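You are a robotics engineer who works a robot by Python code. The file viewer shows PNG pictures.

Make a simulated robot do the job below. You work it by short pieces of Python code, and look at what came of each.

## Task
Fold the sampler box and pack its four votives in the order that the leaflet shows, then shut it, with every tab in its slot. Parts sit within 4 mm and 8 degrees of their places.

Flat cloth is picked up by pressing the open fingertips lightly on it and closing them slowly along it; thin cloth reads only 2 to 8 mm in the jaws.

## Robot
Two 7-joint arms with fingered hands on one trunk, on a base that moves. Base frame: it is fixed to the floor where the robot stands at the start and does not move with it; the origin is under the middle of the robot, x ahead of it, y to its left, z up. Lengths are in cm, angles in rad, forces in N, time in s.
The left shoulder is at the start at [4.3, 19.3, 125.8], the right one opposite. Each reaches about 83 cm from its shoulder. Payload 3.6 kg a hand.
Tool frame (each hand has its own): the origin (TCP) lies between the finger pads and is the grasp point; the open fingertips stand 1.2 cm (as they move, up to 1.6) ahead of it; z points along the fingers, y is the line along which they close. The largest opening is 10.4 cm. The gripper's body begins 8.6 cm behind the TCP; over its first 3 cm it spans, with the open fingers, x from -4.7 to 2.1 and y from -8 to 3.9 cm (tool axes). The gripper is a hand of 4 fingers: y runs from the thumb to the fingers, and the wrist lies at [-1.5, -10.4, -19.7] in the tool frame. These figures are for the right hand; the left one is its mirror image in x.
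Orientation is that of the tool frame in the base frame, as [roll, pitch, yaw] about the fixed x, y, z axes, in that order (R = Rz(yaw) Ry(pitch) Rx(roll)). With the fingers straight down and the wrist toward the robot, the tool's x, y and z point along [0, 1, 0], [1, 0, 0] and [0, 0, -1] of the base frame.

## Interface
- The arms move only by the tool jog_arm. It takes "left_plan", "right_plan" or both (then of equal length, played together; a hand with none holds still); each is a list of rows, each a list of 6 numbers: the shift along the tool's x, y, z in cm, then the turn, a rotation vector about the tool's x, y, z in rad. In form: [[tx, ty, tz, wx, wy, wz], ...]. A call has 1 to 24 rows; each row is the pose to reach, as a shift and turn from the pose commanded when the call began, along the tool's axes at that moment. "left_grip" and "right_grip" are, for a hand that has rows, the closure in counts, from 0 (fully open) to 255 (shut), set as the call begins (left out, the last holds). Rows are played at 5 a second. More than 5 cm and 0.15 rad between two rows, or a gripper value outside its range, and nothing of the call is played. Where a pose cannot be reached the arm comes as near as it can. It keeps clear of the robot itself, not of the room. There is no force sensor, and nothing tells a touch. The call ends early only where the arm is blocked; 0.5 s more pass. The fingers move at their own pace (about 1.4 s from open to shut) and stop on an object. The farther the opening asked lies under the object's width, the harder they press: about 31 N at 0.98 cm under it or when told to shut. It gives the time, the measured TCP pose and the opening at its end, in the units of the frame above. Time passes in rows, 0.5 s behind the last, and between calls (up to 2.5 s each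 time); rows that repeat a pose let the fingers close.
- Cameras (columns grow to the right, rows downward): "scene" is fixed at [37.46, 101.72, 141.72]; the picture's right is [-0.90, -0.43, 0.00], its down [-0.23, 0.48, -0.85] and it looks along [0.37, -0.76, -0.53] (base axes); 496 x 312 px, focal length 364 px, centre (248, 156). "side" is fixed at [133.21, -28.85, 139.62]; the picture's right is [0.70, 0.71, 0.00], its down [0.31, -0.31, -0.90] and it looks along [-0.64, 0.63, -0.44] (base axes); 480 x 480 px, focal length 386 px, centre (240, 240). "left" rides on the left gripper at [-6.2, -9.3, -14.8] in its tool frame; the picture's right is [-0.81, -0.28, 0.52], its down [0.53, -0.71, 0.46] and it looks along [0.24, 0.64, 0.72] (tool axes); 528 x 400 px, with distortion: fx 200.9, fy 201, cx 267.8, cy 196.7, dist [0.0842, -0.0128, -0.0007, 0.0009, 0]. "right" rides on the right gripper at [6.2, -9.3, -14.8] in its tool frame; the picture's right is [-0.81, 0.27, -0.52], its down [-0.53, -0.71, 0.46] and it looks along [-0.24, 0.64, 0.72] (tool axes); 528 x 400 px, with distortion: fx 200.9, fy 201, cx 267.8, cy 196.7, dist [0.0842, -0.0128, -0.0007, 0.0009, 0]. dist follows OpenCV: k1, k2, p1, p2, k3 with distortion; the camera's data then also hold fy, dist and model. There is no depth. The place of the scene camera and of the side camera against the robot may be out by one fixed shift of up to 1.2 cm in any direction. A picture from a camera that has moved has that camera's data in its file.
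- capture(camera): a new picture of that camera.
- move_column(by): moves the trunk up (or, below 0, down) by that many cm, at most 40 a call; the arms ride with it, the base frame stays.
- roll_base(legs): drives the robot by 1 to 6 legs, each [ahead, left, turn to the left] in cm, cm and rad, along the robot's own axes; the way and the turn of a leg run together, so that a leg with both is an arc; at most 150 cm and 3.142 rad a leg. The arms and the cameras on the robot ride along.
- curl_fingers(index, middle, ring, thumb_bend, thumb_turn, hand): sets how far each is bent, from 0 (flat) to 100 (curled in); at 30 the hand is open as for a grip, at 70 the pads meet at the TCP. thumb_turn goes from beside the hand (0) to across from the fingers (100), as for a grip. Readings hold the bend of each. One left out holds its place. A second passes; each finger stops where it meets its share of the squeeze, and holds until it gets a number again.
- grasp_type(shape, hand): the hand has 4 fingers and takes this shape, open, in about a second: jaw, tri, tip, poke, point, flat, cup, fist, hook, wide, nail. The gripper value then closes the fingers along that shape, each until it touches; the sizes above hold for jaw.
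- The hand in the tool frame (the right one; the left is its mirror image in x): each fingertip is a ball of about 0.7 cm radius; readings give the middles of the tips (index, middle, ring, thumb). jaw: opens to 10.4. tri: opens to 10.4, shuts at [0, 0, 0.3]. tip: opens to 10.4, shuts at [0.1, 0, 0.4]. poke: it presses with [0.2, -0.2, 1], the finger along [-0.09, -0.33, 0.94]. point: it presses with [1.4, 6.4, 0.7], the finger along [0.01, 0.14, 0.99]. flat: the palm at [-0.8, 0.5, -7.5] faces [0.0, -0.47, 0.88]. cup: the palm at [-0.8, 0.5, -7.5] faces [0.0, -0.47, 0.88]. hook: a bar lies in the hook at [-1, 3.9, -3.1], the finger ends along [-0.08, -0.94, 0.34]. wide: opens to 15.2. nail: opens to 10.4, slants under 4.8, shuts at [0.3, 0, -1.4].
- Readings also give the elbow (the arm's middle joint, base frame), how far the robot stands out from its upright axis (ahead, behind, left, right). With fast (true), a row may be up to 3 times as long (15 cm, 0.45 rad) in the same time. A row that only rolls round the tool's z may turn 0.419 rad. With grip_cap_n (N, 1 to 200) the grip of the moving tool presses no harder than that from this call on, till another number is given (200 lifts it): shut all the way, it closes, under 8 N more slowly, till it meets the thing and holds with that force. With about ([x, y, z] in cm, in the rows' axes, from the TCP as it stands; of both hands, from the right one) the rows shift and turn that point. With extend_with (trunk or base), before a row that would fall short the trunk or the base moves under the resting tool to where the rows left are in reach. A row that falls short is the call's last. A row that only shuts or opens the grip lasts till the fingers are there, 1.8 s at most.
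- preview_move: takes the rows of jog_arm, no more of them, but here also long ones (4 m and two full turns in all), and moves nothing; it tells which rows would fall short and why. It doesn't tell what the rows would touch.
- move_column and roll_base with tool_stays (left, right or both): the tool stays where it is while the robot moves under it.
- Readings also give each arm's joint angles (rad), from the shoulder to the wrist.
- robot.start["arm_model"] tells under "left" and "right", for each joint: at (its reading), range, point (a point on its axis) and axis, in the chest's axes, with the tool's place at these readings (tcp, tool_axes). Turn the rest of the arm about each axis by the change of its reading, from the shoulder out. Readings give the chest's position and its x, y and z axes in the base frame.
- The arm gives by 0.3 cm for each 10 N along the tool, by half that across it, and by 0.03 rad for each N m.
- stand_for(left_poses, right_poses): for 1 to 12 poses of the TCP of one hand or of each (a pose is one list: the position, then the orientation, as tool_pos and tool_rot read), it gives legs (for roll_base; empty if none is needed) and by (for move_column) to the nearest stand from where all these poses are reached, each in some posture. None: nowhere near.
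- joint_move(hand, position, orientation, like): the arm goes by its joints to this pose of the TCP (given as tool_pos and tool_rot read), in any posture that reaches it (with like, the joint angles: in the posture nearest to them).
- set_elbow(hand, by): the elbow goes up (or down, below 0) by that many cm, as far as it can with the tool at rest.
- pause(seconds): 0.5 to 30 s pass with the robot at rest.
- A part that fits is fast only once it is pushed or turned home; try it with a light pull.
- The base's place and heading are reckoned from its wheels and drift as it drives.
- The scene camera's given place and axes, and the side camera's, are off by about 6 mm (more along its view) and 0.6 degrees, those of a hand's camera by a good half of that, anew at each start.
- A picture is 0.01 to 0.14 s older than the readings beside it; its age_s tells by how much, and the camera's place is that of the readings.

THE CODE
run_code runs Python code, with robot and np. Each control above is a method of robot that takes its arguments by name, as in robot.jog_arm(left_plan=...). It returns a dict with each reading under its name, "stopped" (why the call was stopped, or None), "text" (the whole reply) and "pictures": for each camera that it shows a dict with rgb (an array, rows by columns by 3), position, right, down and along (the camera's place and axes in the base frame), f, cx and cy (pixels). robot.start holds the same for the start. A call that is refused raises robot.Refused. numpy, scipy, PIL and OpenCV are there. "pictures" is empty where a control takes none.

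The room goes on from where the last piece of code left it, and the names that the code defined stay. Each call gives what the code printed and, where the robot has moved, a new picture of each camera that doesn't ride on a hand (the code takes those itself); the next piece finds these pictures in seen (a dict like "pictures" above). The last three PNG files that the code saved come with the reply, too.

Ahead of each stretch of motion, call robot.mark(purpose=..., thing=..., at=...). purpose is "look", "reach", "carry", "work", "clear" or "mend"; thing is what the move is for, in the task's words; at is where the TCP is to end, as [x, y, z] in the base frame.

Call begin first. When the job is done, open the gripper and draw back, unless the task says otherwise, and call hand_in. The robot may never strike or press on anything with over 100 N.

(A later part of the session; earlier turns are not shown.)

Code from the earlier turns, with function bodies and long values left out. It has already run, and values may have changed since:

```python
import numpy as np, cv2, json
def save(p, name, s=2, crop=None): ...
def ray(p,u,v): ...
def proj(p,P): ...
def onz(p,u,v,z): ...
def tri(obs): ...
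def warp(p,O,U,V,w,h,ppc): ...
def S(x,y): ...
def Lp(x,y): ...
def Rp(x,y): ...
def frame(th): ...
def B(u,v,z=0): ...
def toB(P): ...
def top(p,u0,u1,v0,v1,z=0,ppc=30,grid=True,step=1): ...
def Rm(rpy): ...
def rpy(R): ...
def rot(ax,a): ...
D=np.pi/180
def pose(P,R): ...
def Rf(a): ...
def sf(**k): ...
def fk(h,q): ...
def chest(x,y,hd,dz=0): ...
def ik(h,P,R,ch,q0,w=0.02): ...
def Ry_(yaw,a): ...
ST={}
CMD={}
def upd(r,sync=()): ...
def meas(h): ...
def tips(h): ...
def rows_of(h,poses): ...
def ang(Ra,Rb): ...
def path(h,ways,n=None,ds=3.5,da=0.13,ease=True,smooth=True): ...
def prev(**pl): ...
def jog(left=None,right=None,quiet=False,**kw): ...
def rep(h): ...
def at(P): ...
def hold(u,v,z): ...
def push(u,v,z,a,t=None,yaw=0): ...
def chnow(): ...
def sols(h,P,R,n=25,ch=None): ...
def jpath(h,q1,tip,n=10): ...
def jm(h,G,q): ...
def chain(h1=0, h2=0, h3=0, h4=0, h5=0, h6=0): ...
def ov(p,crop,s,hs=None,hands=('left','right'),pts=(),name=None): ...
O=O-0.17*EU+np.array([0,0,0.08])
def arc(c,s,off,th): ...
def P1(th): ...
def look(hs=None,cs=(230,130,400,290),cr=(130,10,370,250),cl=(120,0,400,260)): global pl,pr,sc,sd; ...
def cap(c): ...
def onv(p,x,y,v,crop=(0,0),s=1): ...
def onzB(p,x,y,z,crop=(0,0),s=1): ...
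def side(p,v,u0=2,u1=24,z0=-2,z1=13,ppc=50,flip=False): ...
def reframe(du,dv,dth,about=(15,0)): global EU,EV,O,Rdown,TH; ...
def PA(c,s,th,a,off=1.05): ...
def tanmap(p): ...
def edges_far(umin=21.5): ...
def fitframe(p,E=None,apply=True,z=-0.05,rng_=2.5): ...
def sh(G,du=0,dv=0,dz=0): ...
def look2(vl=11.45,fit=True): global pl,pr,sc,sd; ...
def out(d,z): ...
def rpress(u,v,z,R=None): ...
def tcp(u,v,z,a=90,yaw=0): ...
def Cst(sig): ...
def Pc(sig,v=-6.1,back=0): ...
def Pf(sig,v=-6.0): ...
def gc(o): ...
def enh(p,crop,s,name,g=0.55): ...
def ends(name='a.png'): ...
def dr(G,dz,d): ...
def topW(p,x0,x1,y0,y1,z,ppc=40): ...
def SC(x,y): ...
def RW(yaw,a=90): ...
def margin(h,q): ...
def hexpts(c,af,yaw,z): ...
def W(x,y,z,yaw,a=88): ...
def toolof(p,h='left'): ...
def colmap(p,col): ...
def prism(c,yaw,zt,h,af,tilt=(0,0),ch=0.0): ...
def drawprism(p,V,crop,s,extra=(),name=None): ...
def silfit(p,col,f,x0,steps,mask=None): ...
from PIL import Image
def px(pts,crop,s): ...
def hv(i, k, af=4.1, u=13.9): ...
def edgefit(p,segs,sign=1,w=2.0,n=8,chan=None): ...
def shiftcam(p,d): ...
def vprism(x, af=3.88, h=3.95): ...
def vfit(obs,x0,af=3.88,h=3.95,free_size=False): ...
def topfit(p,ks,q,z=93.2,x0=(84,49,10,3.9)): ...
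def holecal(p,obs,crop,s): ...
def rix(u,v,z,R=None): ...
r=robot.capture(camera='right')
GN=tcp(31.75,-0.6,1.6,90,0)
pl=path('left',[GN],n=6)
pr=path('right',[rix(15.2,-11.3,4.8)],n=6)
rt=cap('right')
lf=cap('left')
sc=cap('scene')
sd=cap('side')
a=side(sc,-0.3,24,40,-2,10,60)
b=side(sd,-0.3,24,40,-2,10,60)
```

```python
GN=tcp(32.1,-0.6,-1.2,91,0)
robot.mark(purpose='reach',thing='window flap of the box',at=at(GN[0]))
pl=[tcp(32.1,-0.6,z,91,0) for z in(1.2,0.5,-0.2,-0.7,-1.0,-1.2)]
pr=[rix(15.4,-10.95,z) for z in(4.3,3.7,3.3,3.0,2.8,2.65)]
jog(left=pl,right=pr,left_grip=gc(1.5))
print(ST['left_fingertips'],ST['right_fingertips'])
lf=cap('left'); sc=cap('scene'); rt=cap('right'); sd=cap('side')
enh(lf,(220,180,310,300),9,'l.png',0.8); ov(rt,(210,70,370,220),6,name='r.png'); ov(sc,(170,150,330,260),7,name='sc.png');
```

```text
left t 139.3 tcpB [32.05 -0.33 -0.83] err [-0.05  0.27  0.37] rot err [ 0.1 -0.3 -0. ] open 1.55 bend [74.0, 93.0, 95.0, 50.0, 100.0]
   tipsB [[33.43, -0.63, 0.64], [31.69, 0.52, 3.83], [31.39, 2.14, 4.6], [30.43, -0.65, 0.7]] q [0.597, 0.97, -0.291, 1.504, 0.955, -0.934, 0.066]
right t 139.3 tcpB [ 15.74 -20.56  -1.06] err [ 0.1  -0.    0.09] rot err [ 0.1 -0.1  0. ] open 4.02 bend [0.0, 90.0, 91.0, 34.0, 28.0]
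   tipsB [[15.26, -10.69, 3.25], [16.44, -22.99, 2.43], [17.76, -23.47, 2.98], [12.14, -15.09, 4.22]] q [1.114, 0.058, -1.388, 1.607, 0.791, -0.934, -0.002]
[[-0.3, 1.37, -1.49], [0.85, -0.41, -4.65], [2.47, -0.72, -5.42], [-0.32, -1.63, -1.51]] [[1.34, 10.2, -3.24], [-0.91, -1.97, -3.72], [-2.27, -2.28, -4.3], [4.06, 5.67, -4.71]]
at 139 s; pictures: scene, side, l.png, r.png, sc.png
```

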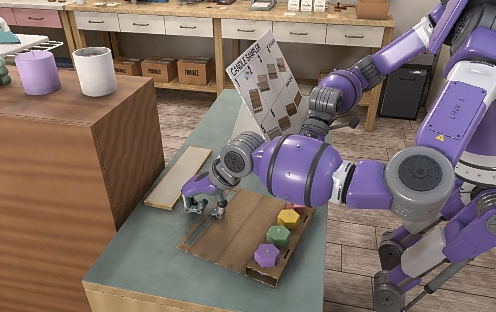

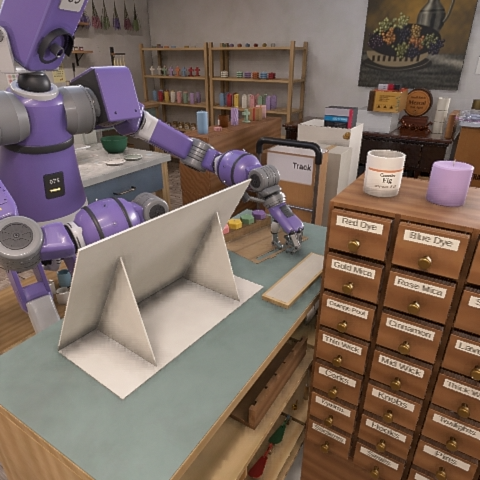

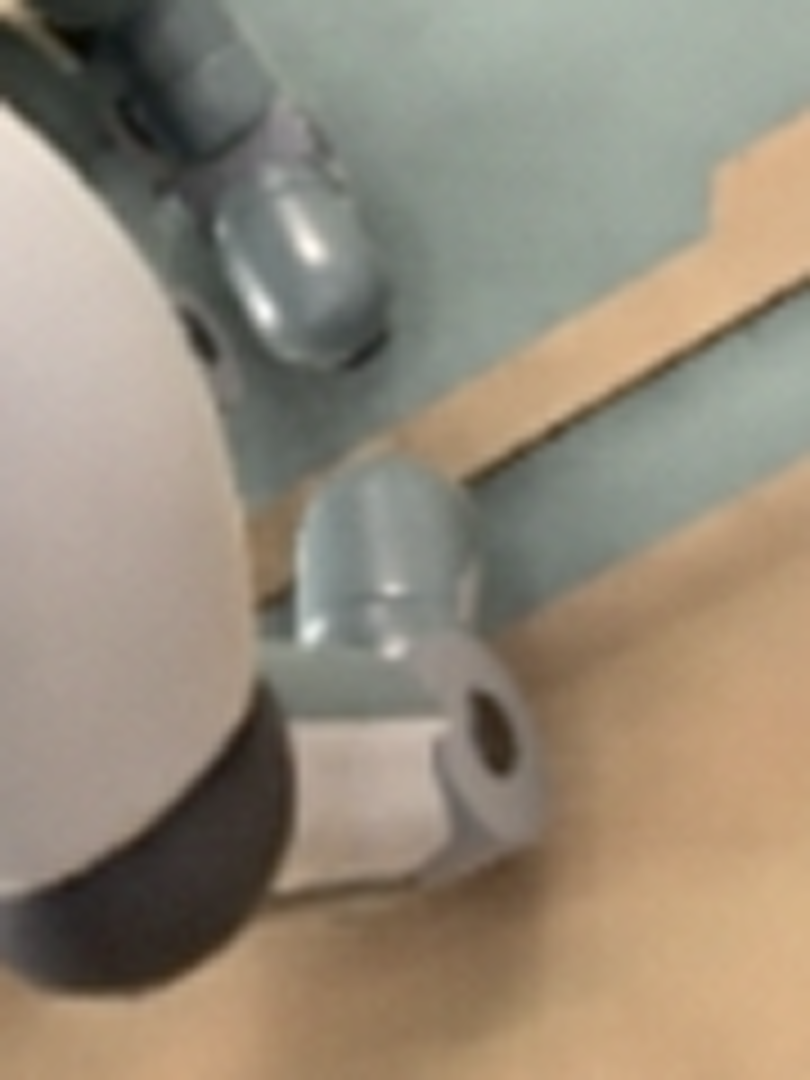

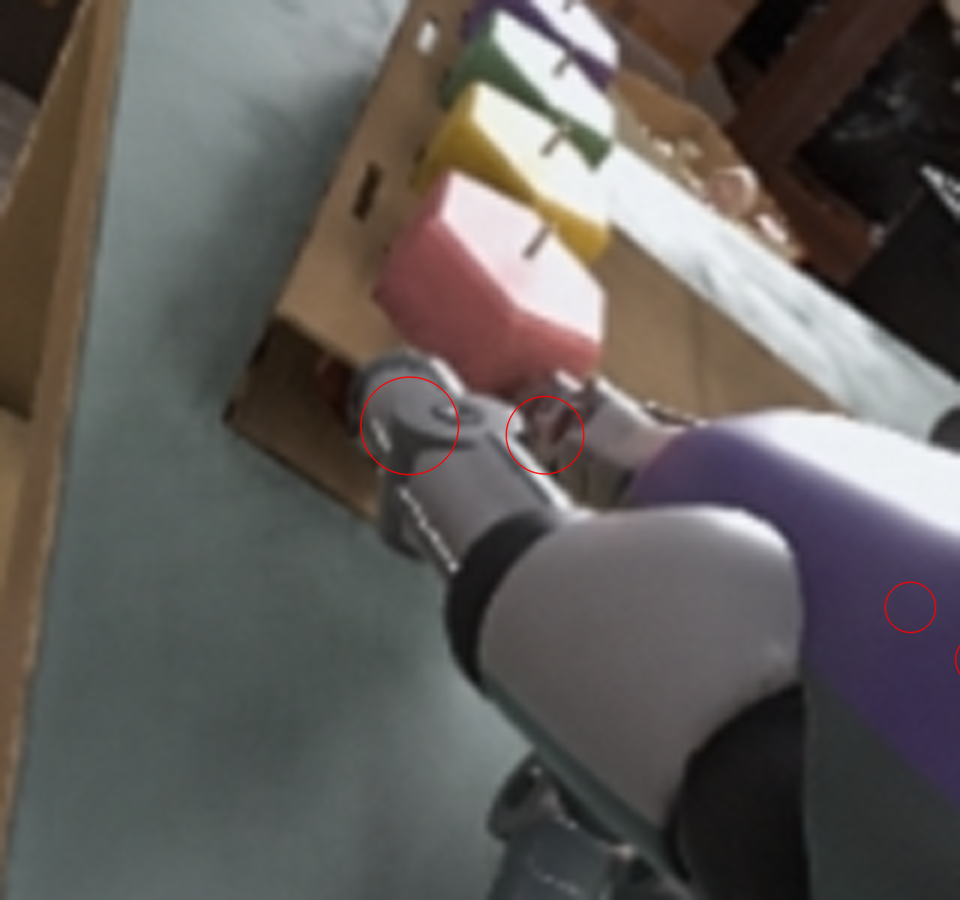

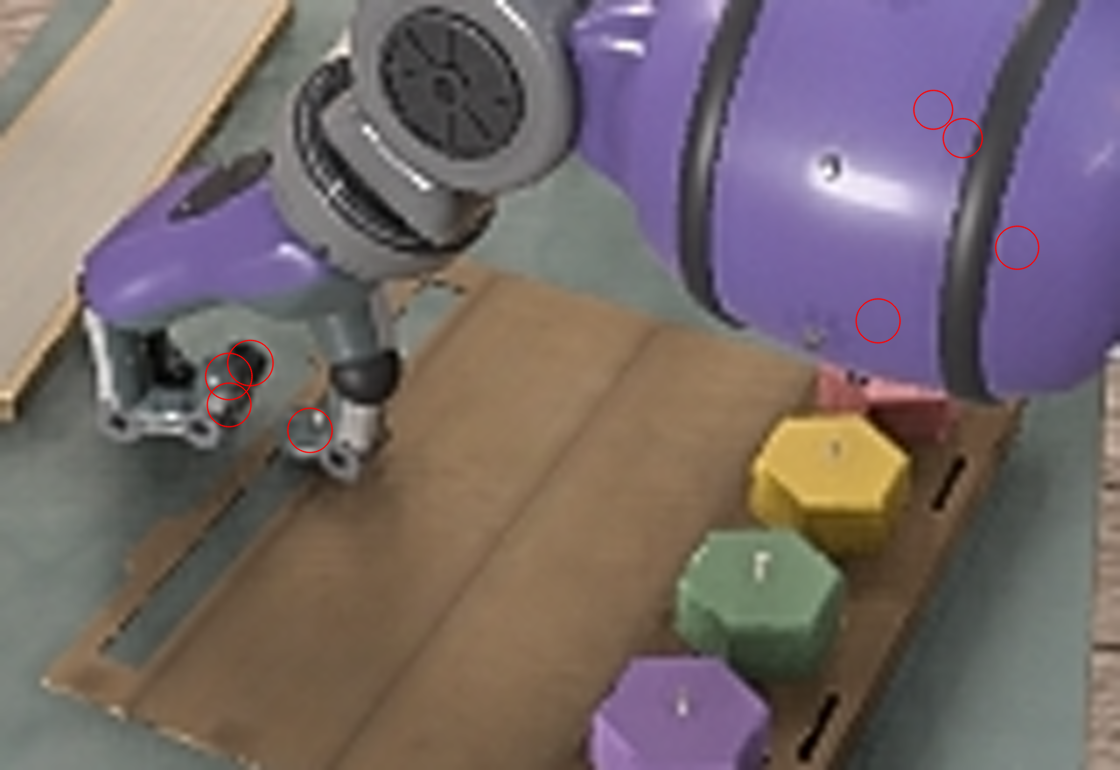

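```python
GN=tcp(32.05,-0.6,-1.45,91,0); GRp=rix(15.4,-11.05,2.25)
robot.mark(purpose='reach',thing='window flap of the box',at=at(GN[0]))
jog(left=[GN],right=[GRp])
print(ST['left_fingertips'])
lfa=cap('left')
jog(left=[GN],left_grip=255,grip_cap_n=5)
print(ST['left_fingertips'])
lf=cap('left'); sc=cap('scene'); sd=cap('side')
enh(lf,(220,180,310,300),9,'l.png',0.8); enh(lfa,(220,180,310,300),9,'r.png',0.8); ov(sc,(170,150,330,260),7,name='sc.png');
```

```text
left t 140.0 tcpB [32.03 -0.33 -0.8 ] err [-0.02  0.27  0.65] rot err [ 0.1 -0.6 -0.1] open 1.43 bend [74.0, 93.0, 95.0, 50.0, 100.0]
   tipsB [[33.4, -0.64, 0.64], [31.65, 0.52, 3.85], [31.35, 2.13, 4.63], [30.61, -0.71, 0.71]] q [0.593, 0.97, -0.29, 1.504, 0.956, -0.927, 0.065]
right t 140.0 tcpB [ 15.63 -20.74  -1.14] err [-0.02 -0.08  0.41] rot err [ 0.7 -0.2  0.2] open 4.1 bend [0.0, 92.0, 93.0, 33.0, 29.0]
   tipsB [[15.24, -10.91, 3.26], [16.38, -23.09, 2.91], [17.72, -23.61, 3.41], [11.95, -15.45, 4.21]] q [1.108, 0.063, -1.388, 1.607, 0.792, -0.92, -0.01]
[[-0.31, 1.36, -1.45], [0.85, -0.41, -4.65], [2.47, -0.72, -5.42], [-0.38, -1.43, -1.5]]
left t 140.7 tcpB [32.19 -0.43 -0.65] err [0.14 0.17 0.8 ] rot err [ 0.1 -0.6 -0. ] open 0.97 bend [75.0, 93.0, 95.0, 50.0, 100.0]
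   tipsB [[33.11, -0.84, 0.75], [31.81, 0.41, 4.0], [31.51, 2.02, 4.78], [30.63, -0.68, 0.85]] q [0.595, 0.97, -0.29, 1.504, 0.955, -0.927, 0.066]
[[-0.4, 0.91, -1.41], [0.85, -0.41, -4.65], [2.47, -0.72, -5.42], [-0.24, -1.57, -1.49]]
at 141 s; pictures: scene, side, l.png, r.png, sc.png
```

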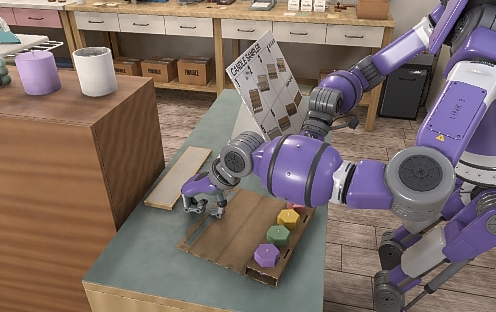

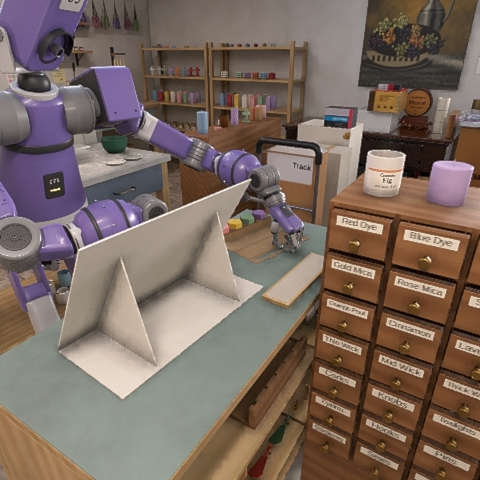

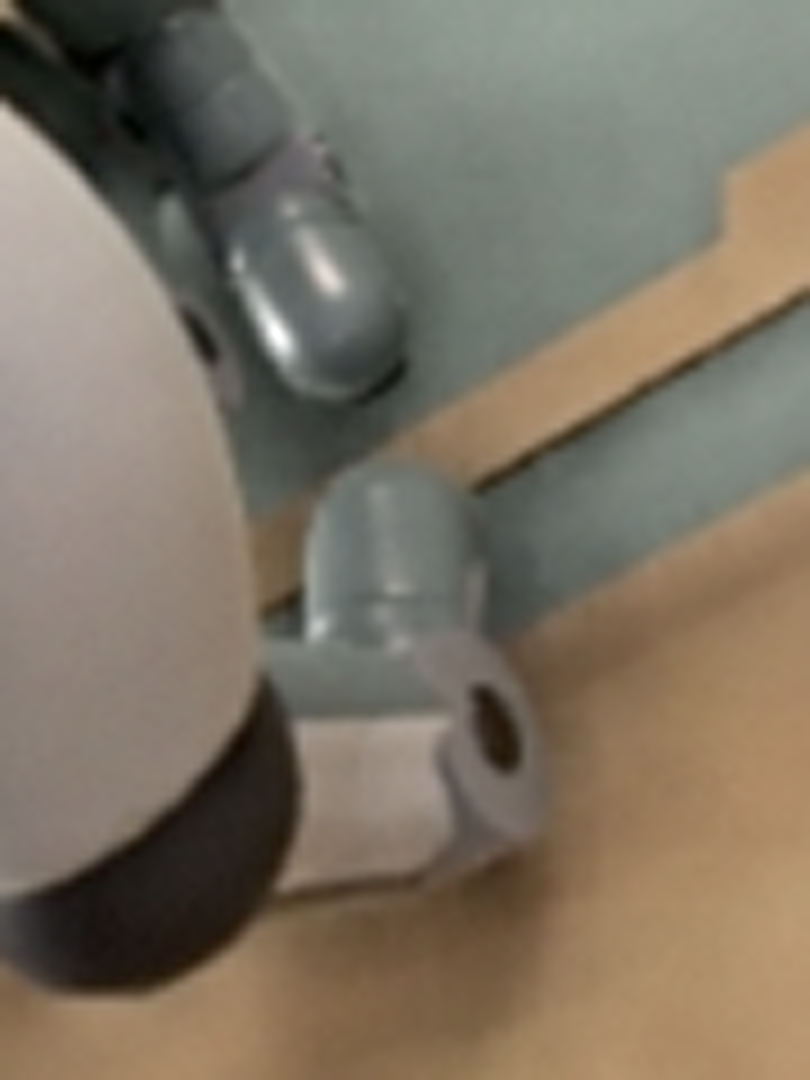

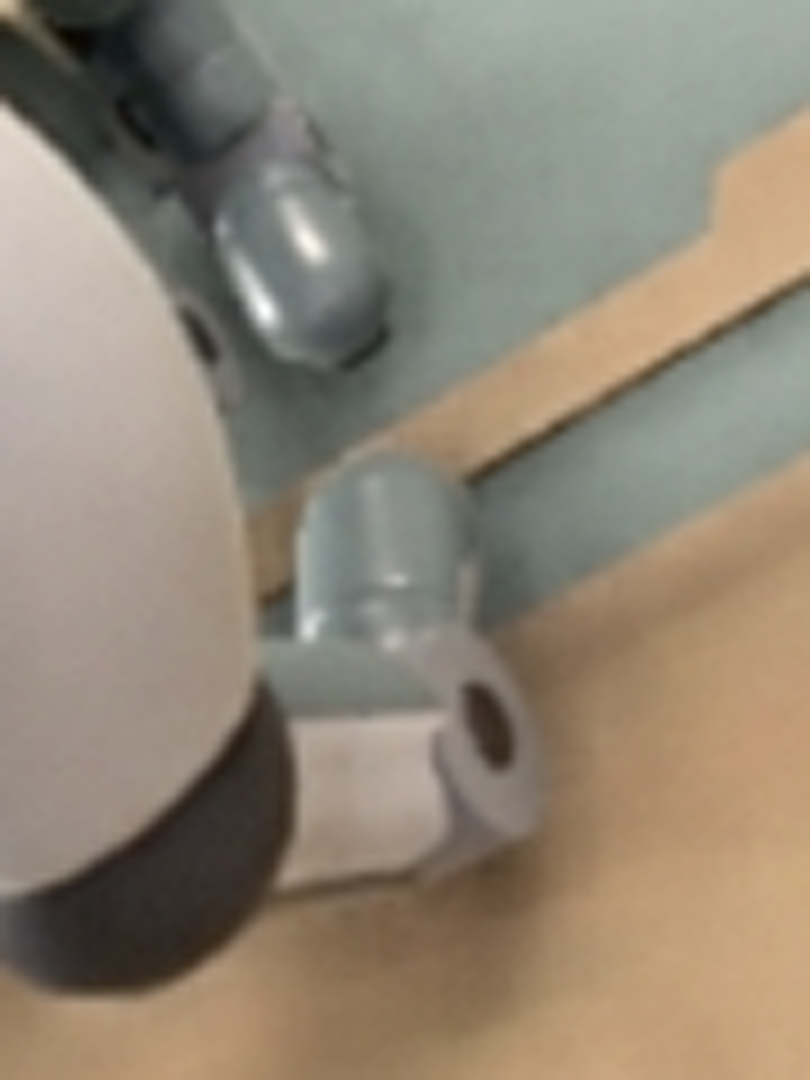

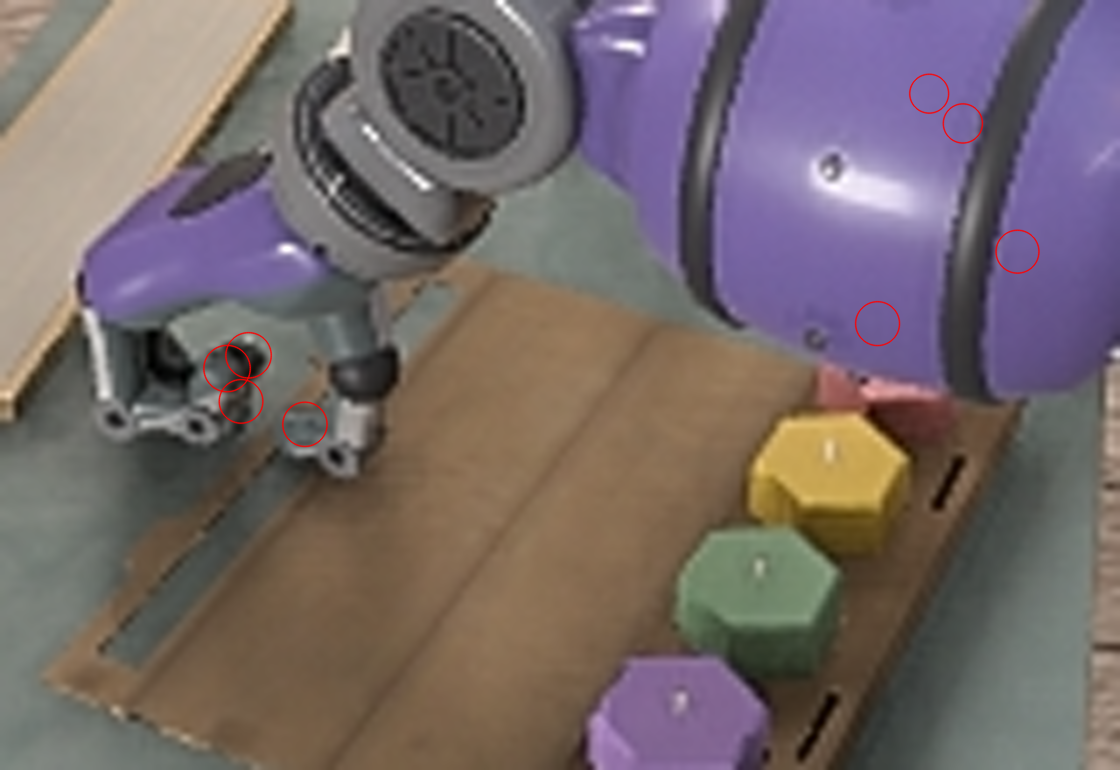

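```python
lf=cap('left'); sc=cap('scene'); sd=cap('side')
print(toB(toolof(lf)[0]))
enh(lf,(220,180,310,300),9,'l.png',0.8); enh(sc,(170,170,260,270),10,'sc.png',0.9); enh(sd,(240,210,330,270),12,'sd.png',0.9)
```

```text
[32.13 -0.53 -0.69]
at 141 s; pictures: l.png, sc.png, sd.png
```

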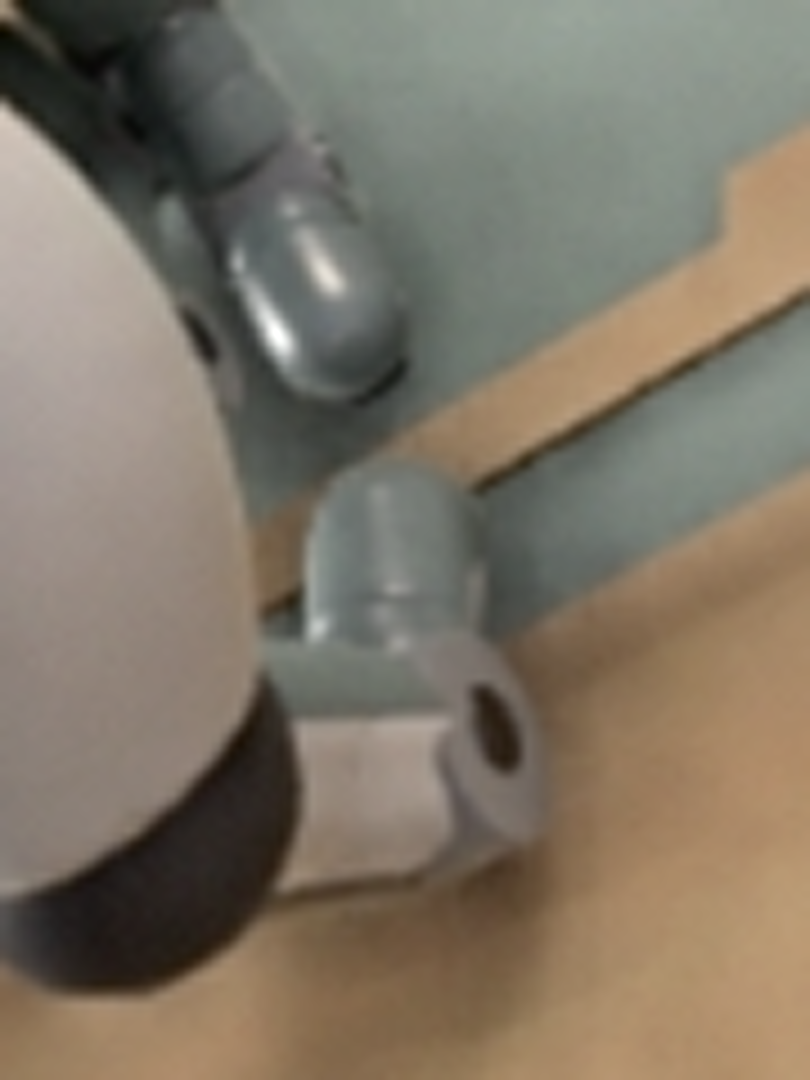

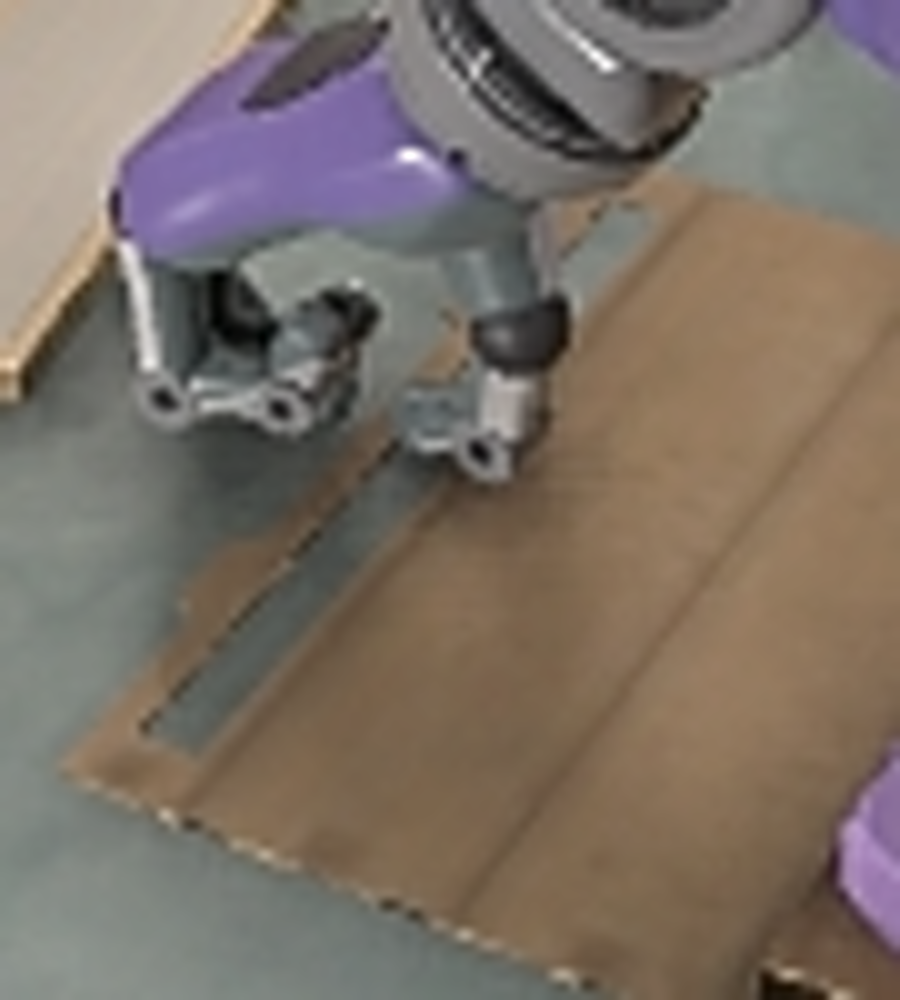

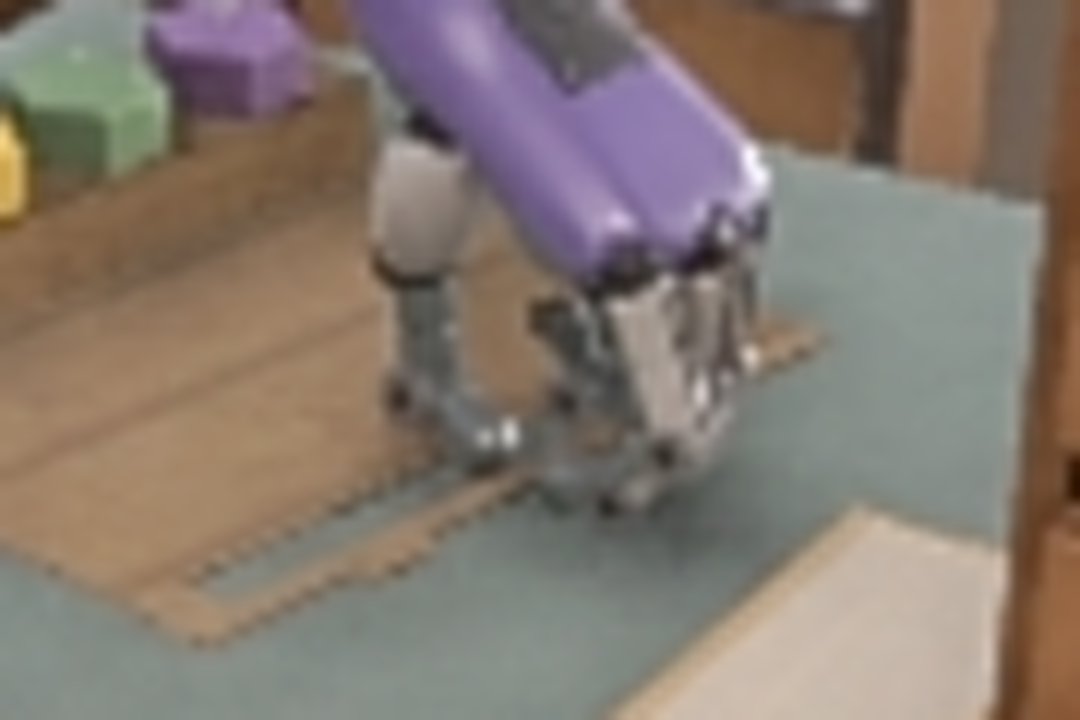

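```python
GN=tcp(31.95,-0.6,-1.25,91.5,0)
robot.mark(purpose='reach',thing='window flap of the box',at=at(GN[0]))
jog(left=[GN,GN,GN],left_grip=255,grip_cap_n=9)
print(ST['left_fingertips'])
lf=cap('left'); sc=cap('scene'); sd=cap('side')
enh(lf,(220,180,310,300),9,'l.png',0.8); enh(sc,(170,170,260,270),10,'sc.png',0.9); enh(sd,(240,210,330,270),12,'sd.png',0.9)
```

```text
left t 141.8 tcpB [31.94 -0.43 -0.73] err [-0.01  0.17  0.52] rot err [ 0.2 -0.2  0. ] open 0.44 bend [76.0, 97.0, 99.0, 50.0, 100.0]
   tipsB [[32.55, -0.87, 0.72], [31.65, 0.43, 4.73], [31.39, 1.99, 5.46], [30.68, -0.78, 0.76]] q [0.6, 0.972, -0.293, 1.506, 0.955, -0.944, 0.072]
[[-0.44, 0.58, -1.46], [0.87, -0.41, -5.45], [2.44, -0.68, -6.17], [-0.35, -1.29, -1.46]]
at 142 s; pictures: scene, side, l.png, sc.png, sd.png
```

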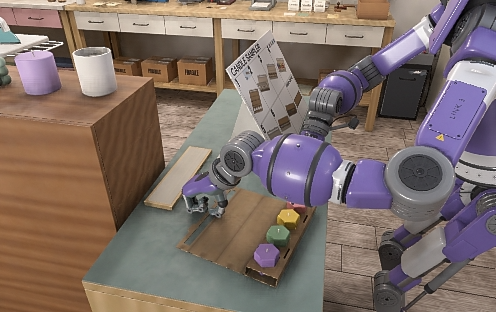

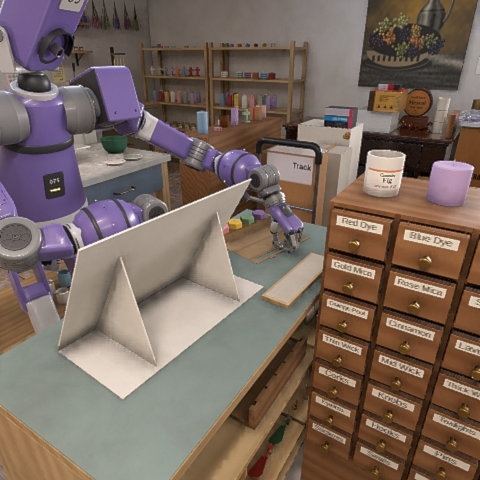

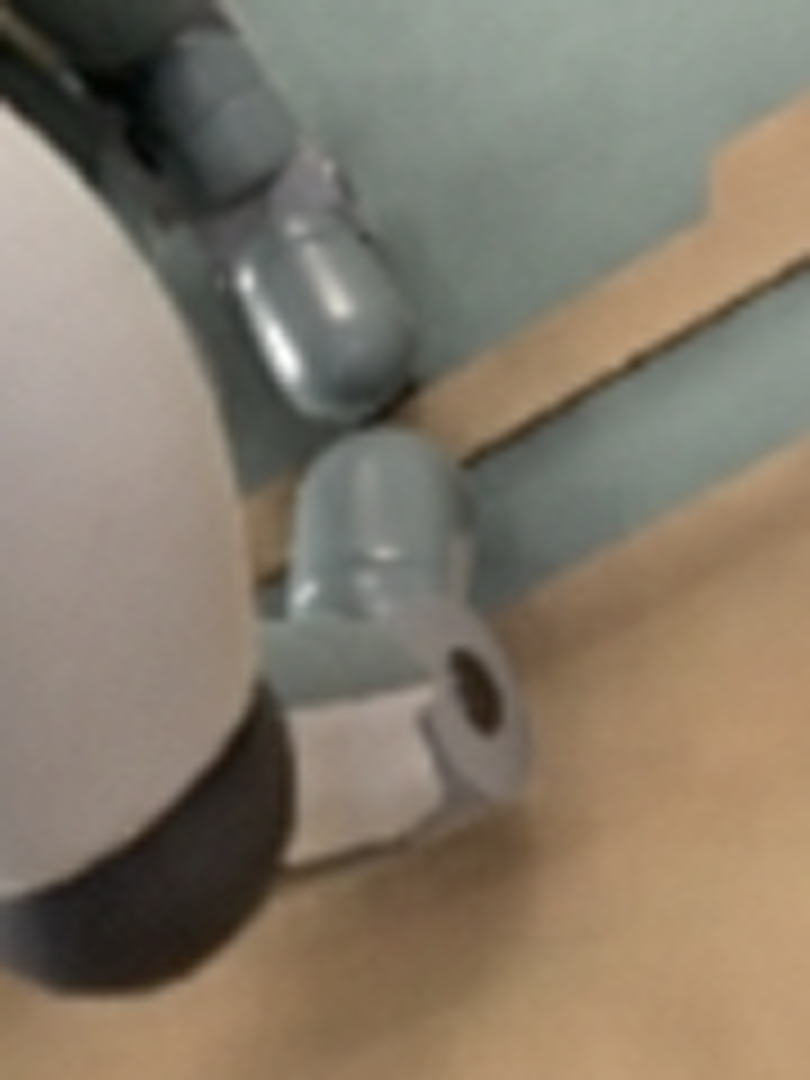

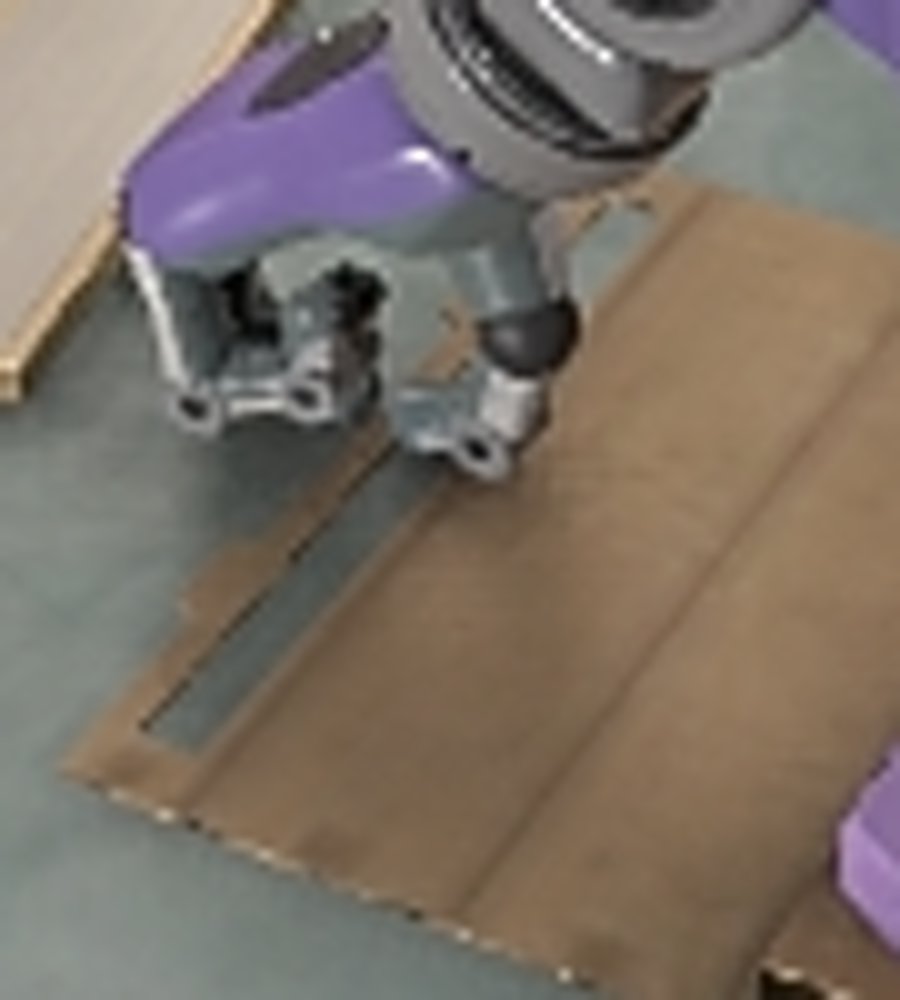

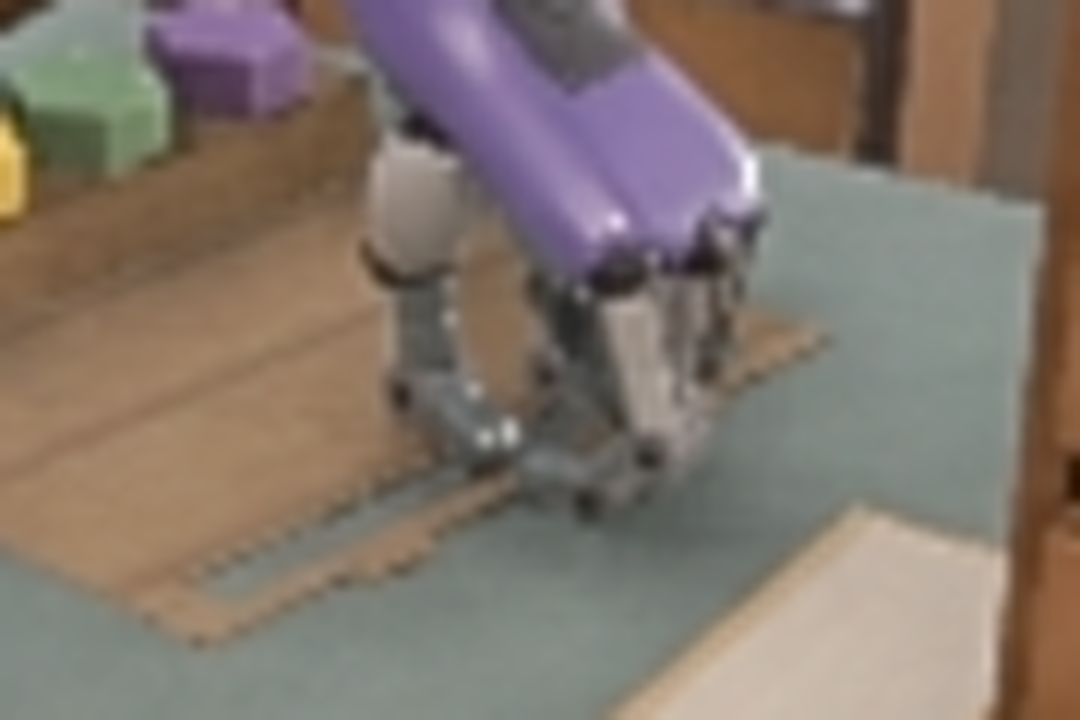

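```python
PN=np.array([-0.4,-0.35,-0.75])
def farchain(th,k5=0.6,k6=0.17,r=2.5):
    a1=th*D;a2=a1+k5*th*D;a3=a2+k6*th*D
    return 17.5+5.6*np.cos(a1)+6.2*np.cos(a2)+r*np.cos(a3),5.6*np.sin(a1)+6.2*np.sin(a2)+r*np.sin(a3),a3/D
P0=toB(CMD['left'][0]+CMD['left'][1]@PN); print(P0)
def pinchpose(th):
    u,z,f=farchain(th); R=Ry_(0,max(91.5-0.8*f,42))
    return (B(u-31.8+P0[0],P0[1],z-0.3)-R@PN,R)
ps=[pinchpose(t) for t in(1.5,3.5,5.7,8,9.5)]
robot.mark(purpose='work',thing='back wall of the box',at=at(ps[-1][0]))
jog(left=ps)
print(ST['left_fingertips'])
lf=cap('left'); sc=cap('scene'); sd=cap('side')
enh(lf,(220,180,310,300),9,'l.png',0.8); enh(sc,(160,150,330,300),6,'sc.png',0.9)
```

```text
[31.62 -1.   -0.49]
left t 143.5 tcpB [31.64 -0.38  2.46] err [-0.08  0.22  0.15] rot err [0.1 0.2 0.1] open 0.0 bend [77.0, 100.0, 100.0, 100.0, 100.0]
   tipsB [[31.54, -0.96, 3.97], [30.23, 0.45, 8.31], [29.96, 2.17, 8.88], [30.6, -0.65, 3.88]] q [0.339, 1.045, -0.113, 1.689, 0.908, -0.702, 0.169]
[[-0.58, 0.21, -1.5], [0.84, -0.19, -6.01], [2.57, -0.33, -6.62], [-0.27, -0.73, -1.6]]
at 143 s; pictures: scene, side, l.png, sc.png
```

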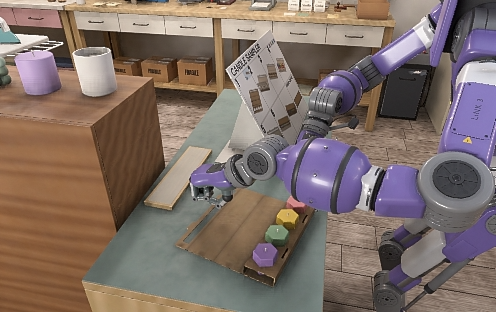

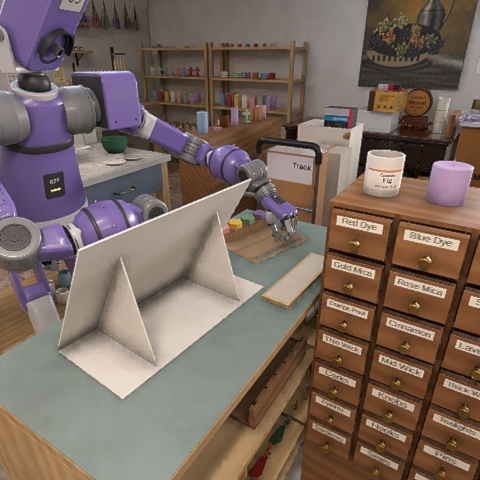

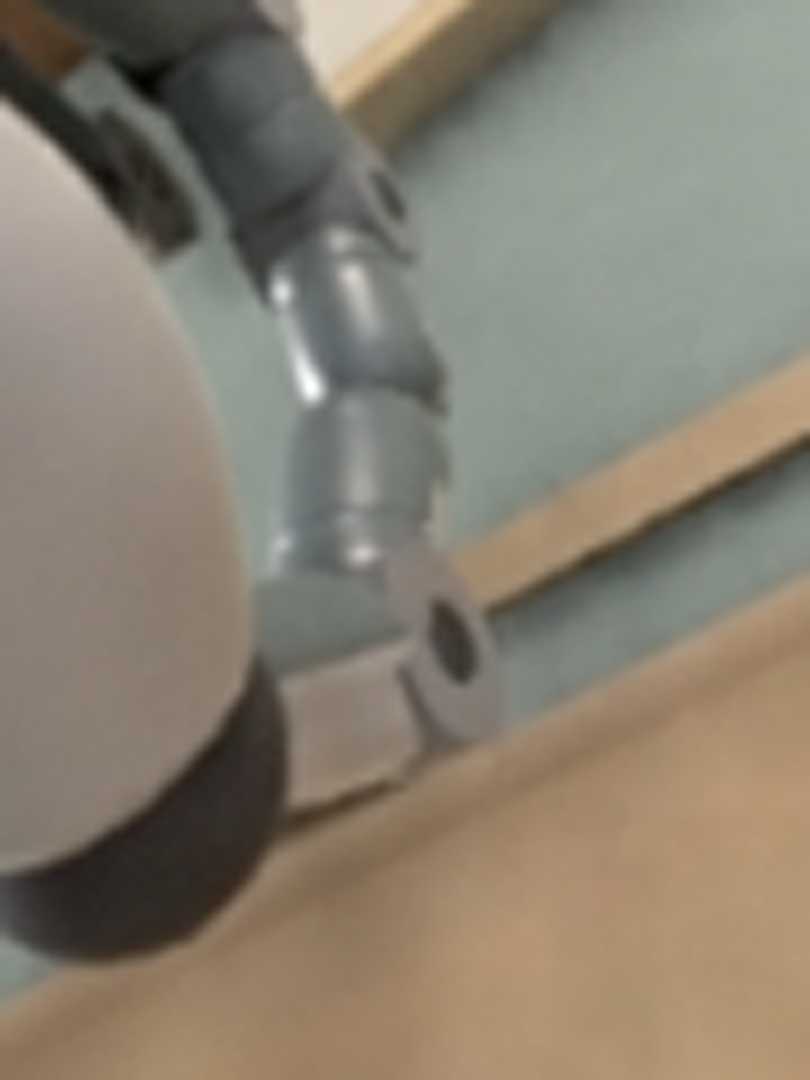

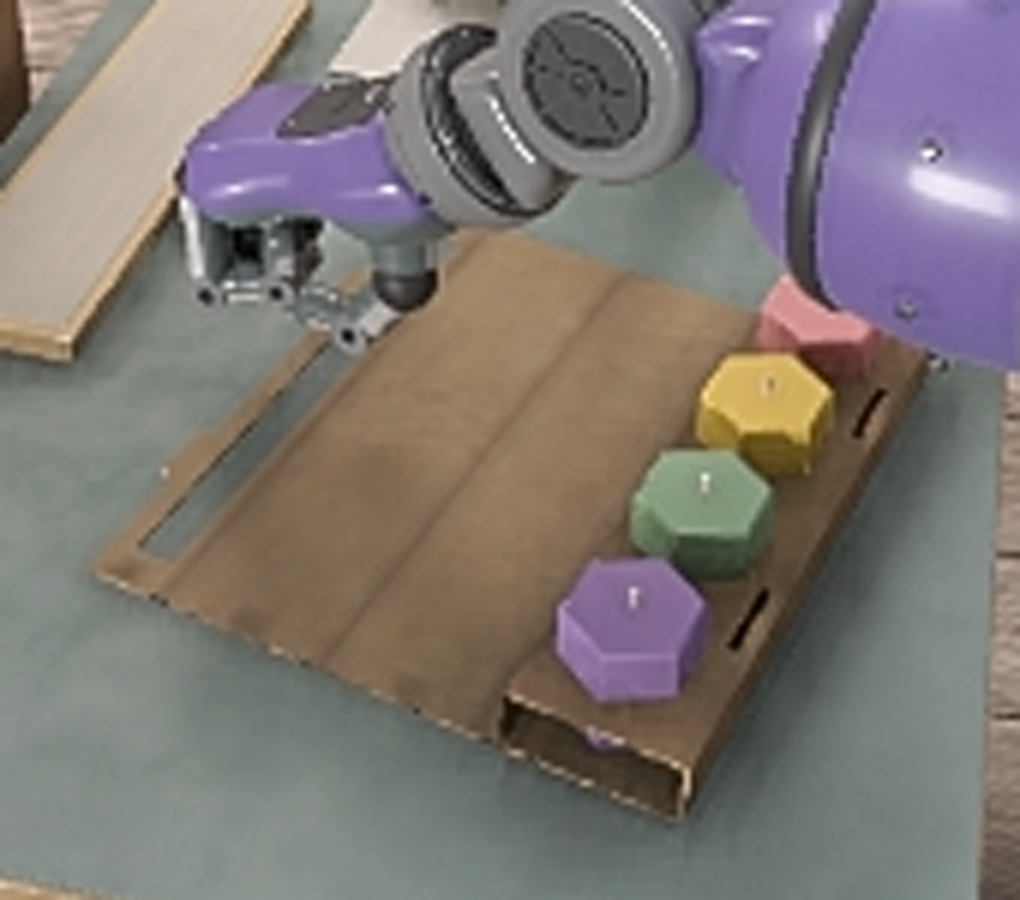

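```python
lf=cap('left'); sc=cap('scene')
fitframe(sc)
rep('left'); rep('right')
Image.fromarray(np.vstack([top(lf,27,35,-13,13,0,45),top(sc,27,35,-13,13,0,45),top(sc,8,18,-13,13,2.47,45)])).save('a.png')
# where the thumb ball was at the first landing, from the hand camera
q=px([(388,540)],(220,180),9)[0]; print('thumb ball',toB(onz(lfa,q[0],q[1],O[2]+0.7)))
q=px([(312,300)],(220,180),9)[0]; print('index ball',toB(onz(lfa,q[0],q[1],O[2]+0.64)))
for nm,q,z in(('index nail',(365,355),-0.1),('far edge',(560,340),0),('inner edge',(600,415),0),('near edge',(620,555),0)):
    q=px([q],(220,180),9)[0]; print(nm,toB(onz(lfa,q[0],q[1],O[2]+z)))
print(toB(toolof(lfa)[0]))
```

```text
fit [ 0.42 -0.24 -0.02] -0.163
O [40.89 50.27 87.98] TH -0.02431197042388559
left t 143.5 tcpB [31.22 -0.04  2.46] err [-0.08  0.22  0.15] rot err [0.1 0.2 0.1] open 0.0 bend [77.0, 100.0, 100.0, 100.0, 100.0]
   tipsB [[31.13, -0.62, 3.97], [29.8, 0.76, 8.31], [29.5, 2.49, 8.88], [30.18, -0.33, 3.88]] q [0.339, 1.045, -0.113, 1.689, 0.908, -0.702, 0.169]
right t 143.5 tcpB [ 15.66 -20.6   -1.29] err [ 0.11 -0.03  0.26] rot err [ 0.8 -0.1 -0.1] open 4.02 bend [0.0, 100.0, 100.0, 34.0, 27.0]
   tipsB [[15.06, -10.8, 3.22], [16.55, -22.14, 4.4], [18.04, -22.34, 4.72], [11.98, -15.31, 4.08]] q [1.107, 0.068, -1.386, 1.611, 0.792, -0.916, -0.012]
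thumb ball [30.7  -0.14  0.7 ]
index ball [33.62 -0.05  0.64]
index nail [33.22 -0.1  -0.1 ]
far edge [32.07 -2.16  0.  ]
inner edge [31.13 -2.25  0.  ]
near edge [29.8  -1.94  0.  ]
[31.75 -0.17 -0.64]
at 143 s; pictures: a.png
```

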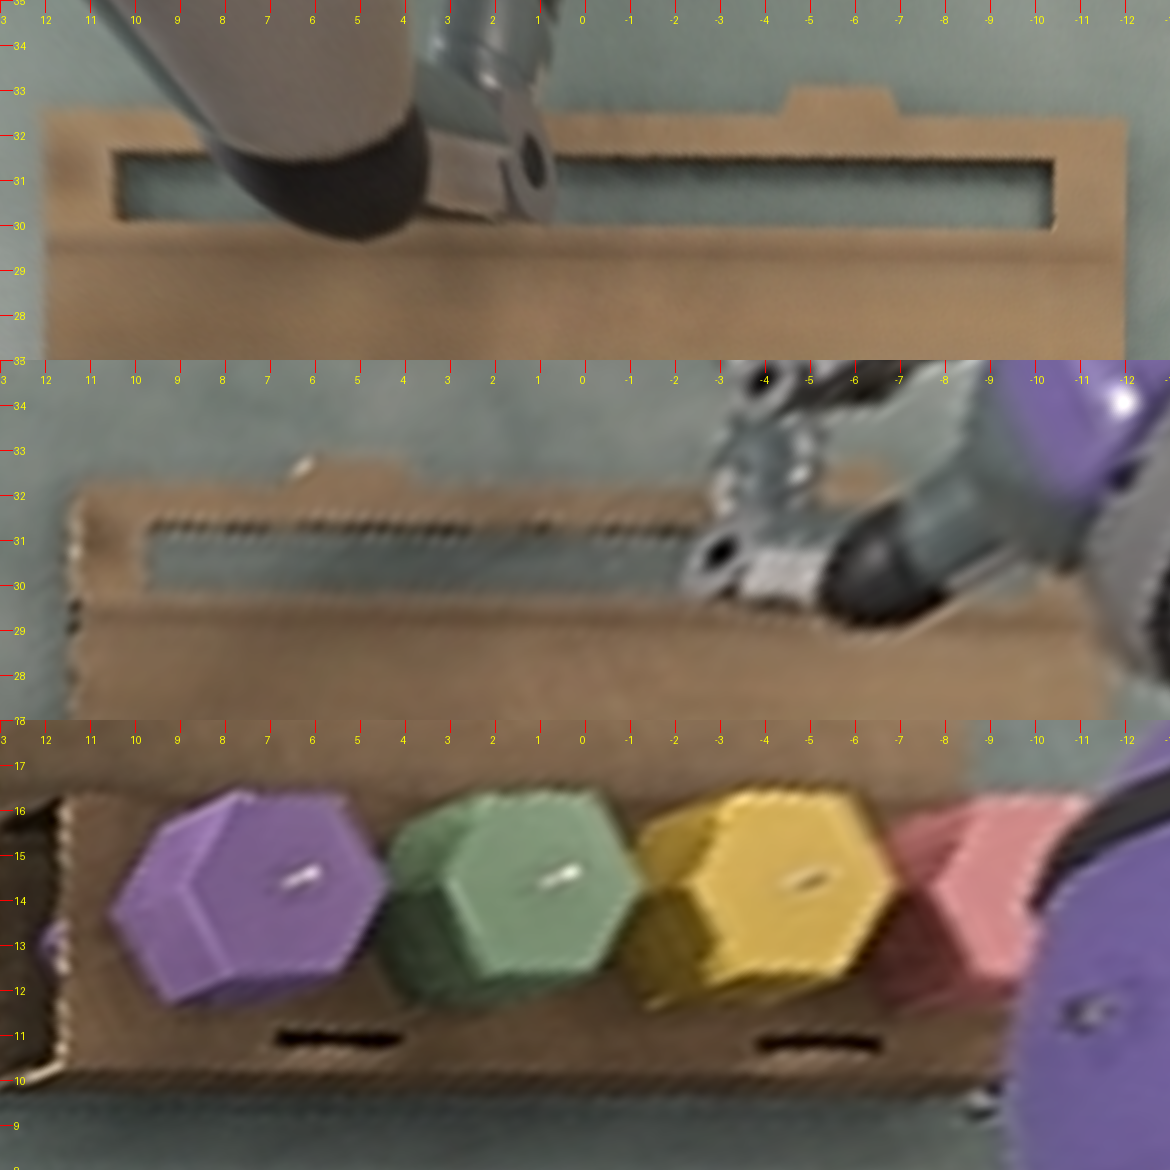

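```python
GN=tcp(31.3,-8.3,-0.2,93,0)
p=path('left',[tcp(31.3,-7.0,1.8,90,0),GN],ds=2.2)
prev(left=p)
robot.mark(purpose='mend',thing='window flap of the box',at=at(GN[0]))
jog(left=p+[GN],left_grip=gc(3.8),grip_cap_n=14)
print(ST['left_fingertips'])
lf=cap('left'); sc=cap('scene'); sd=cap('side')
ov(lf,(200,150,360,320),6,name='l.png'); enh(sc,(160,130,330,300),6,'sc.png',0.9); enh(sd,(220,200,310,280),12,'sd.png',0.9)
```

```text
every row is in reach
left fingertips at the last pose, as now bent (base frame): [[72.2, 40.8, 89.4], [72.0, 42.2, 93.8], [71.9, 43.9, 94.5], [71.2, 41.1, 89.6]]
left t 145.4 tcpB [31.2  -8.13  0.11] err [-0.1   0.17  0.31] rot err [ 0.3  0.  -0. ] open 3.78 bend [66.0, 93.0, 95.0, 45.0, 100.0]
   tipsB [[33.86, -8.36, 1.35], [31.09, -7.32, 4.82], [30.75, -5.67, 5.81], [28.55, -8.24, 1.69]] q [0.609, 0.899, -0.342, 1.721, 0.77, -1.101, 0.291]
[[-0.22, 2.6, -1.38], [0.84, -0.35, -4.69], [2.49, -0.75, -5.66], [-0.1, -2.73, -1.44]]
at 145 s; pictures: scene, side, l.png, sc.png, sd.png
```

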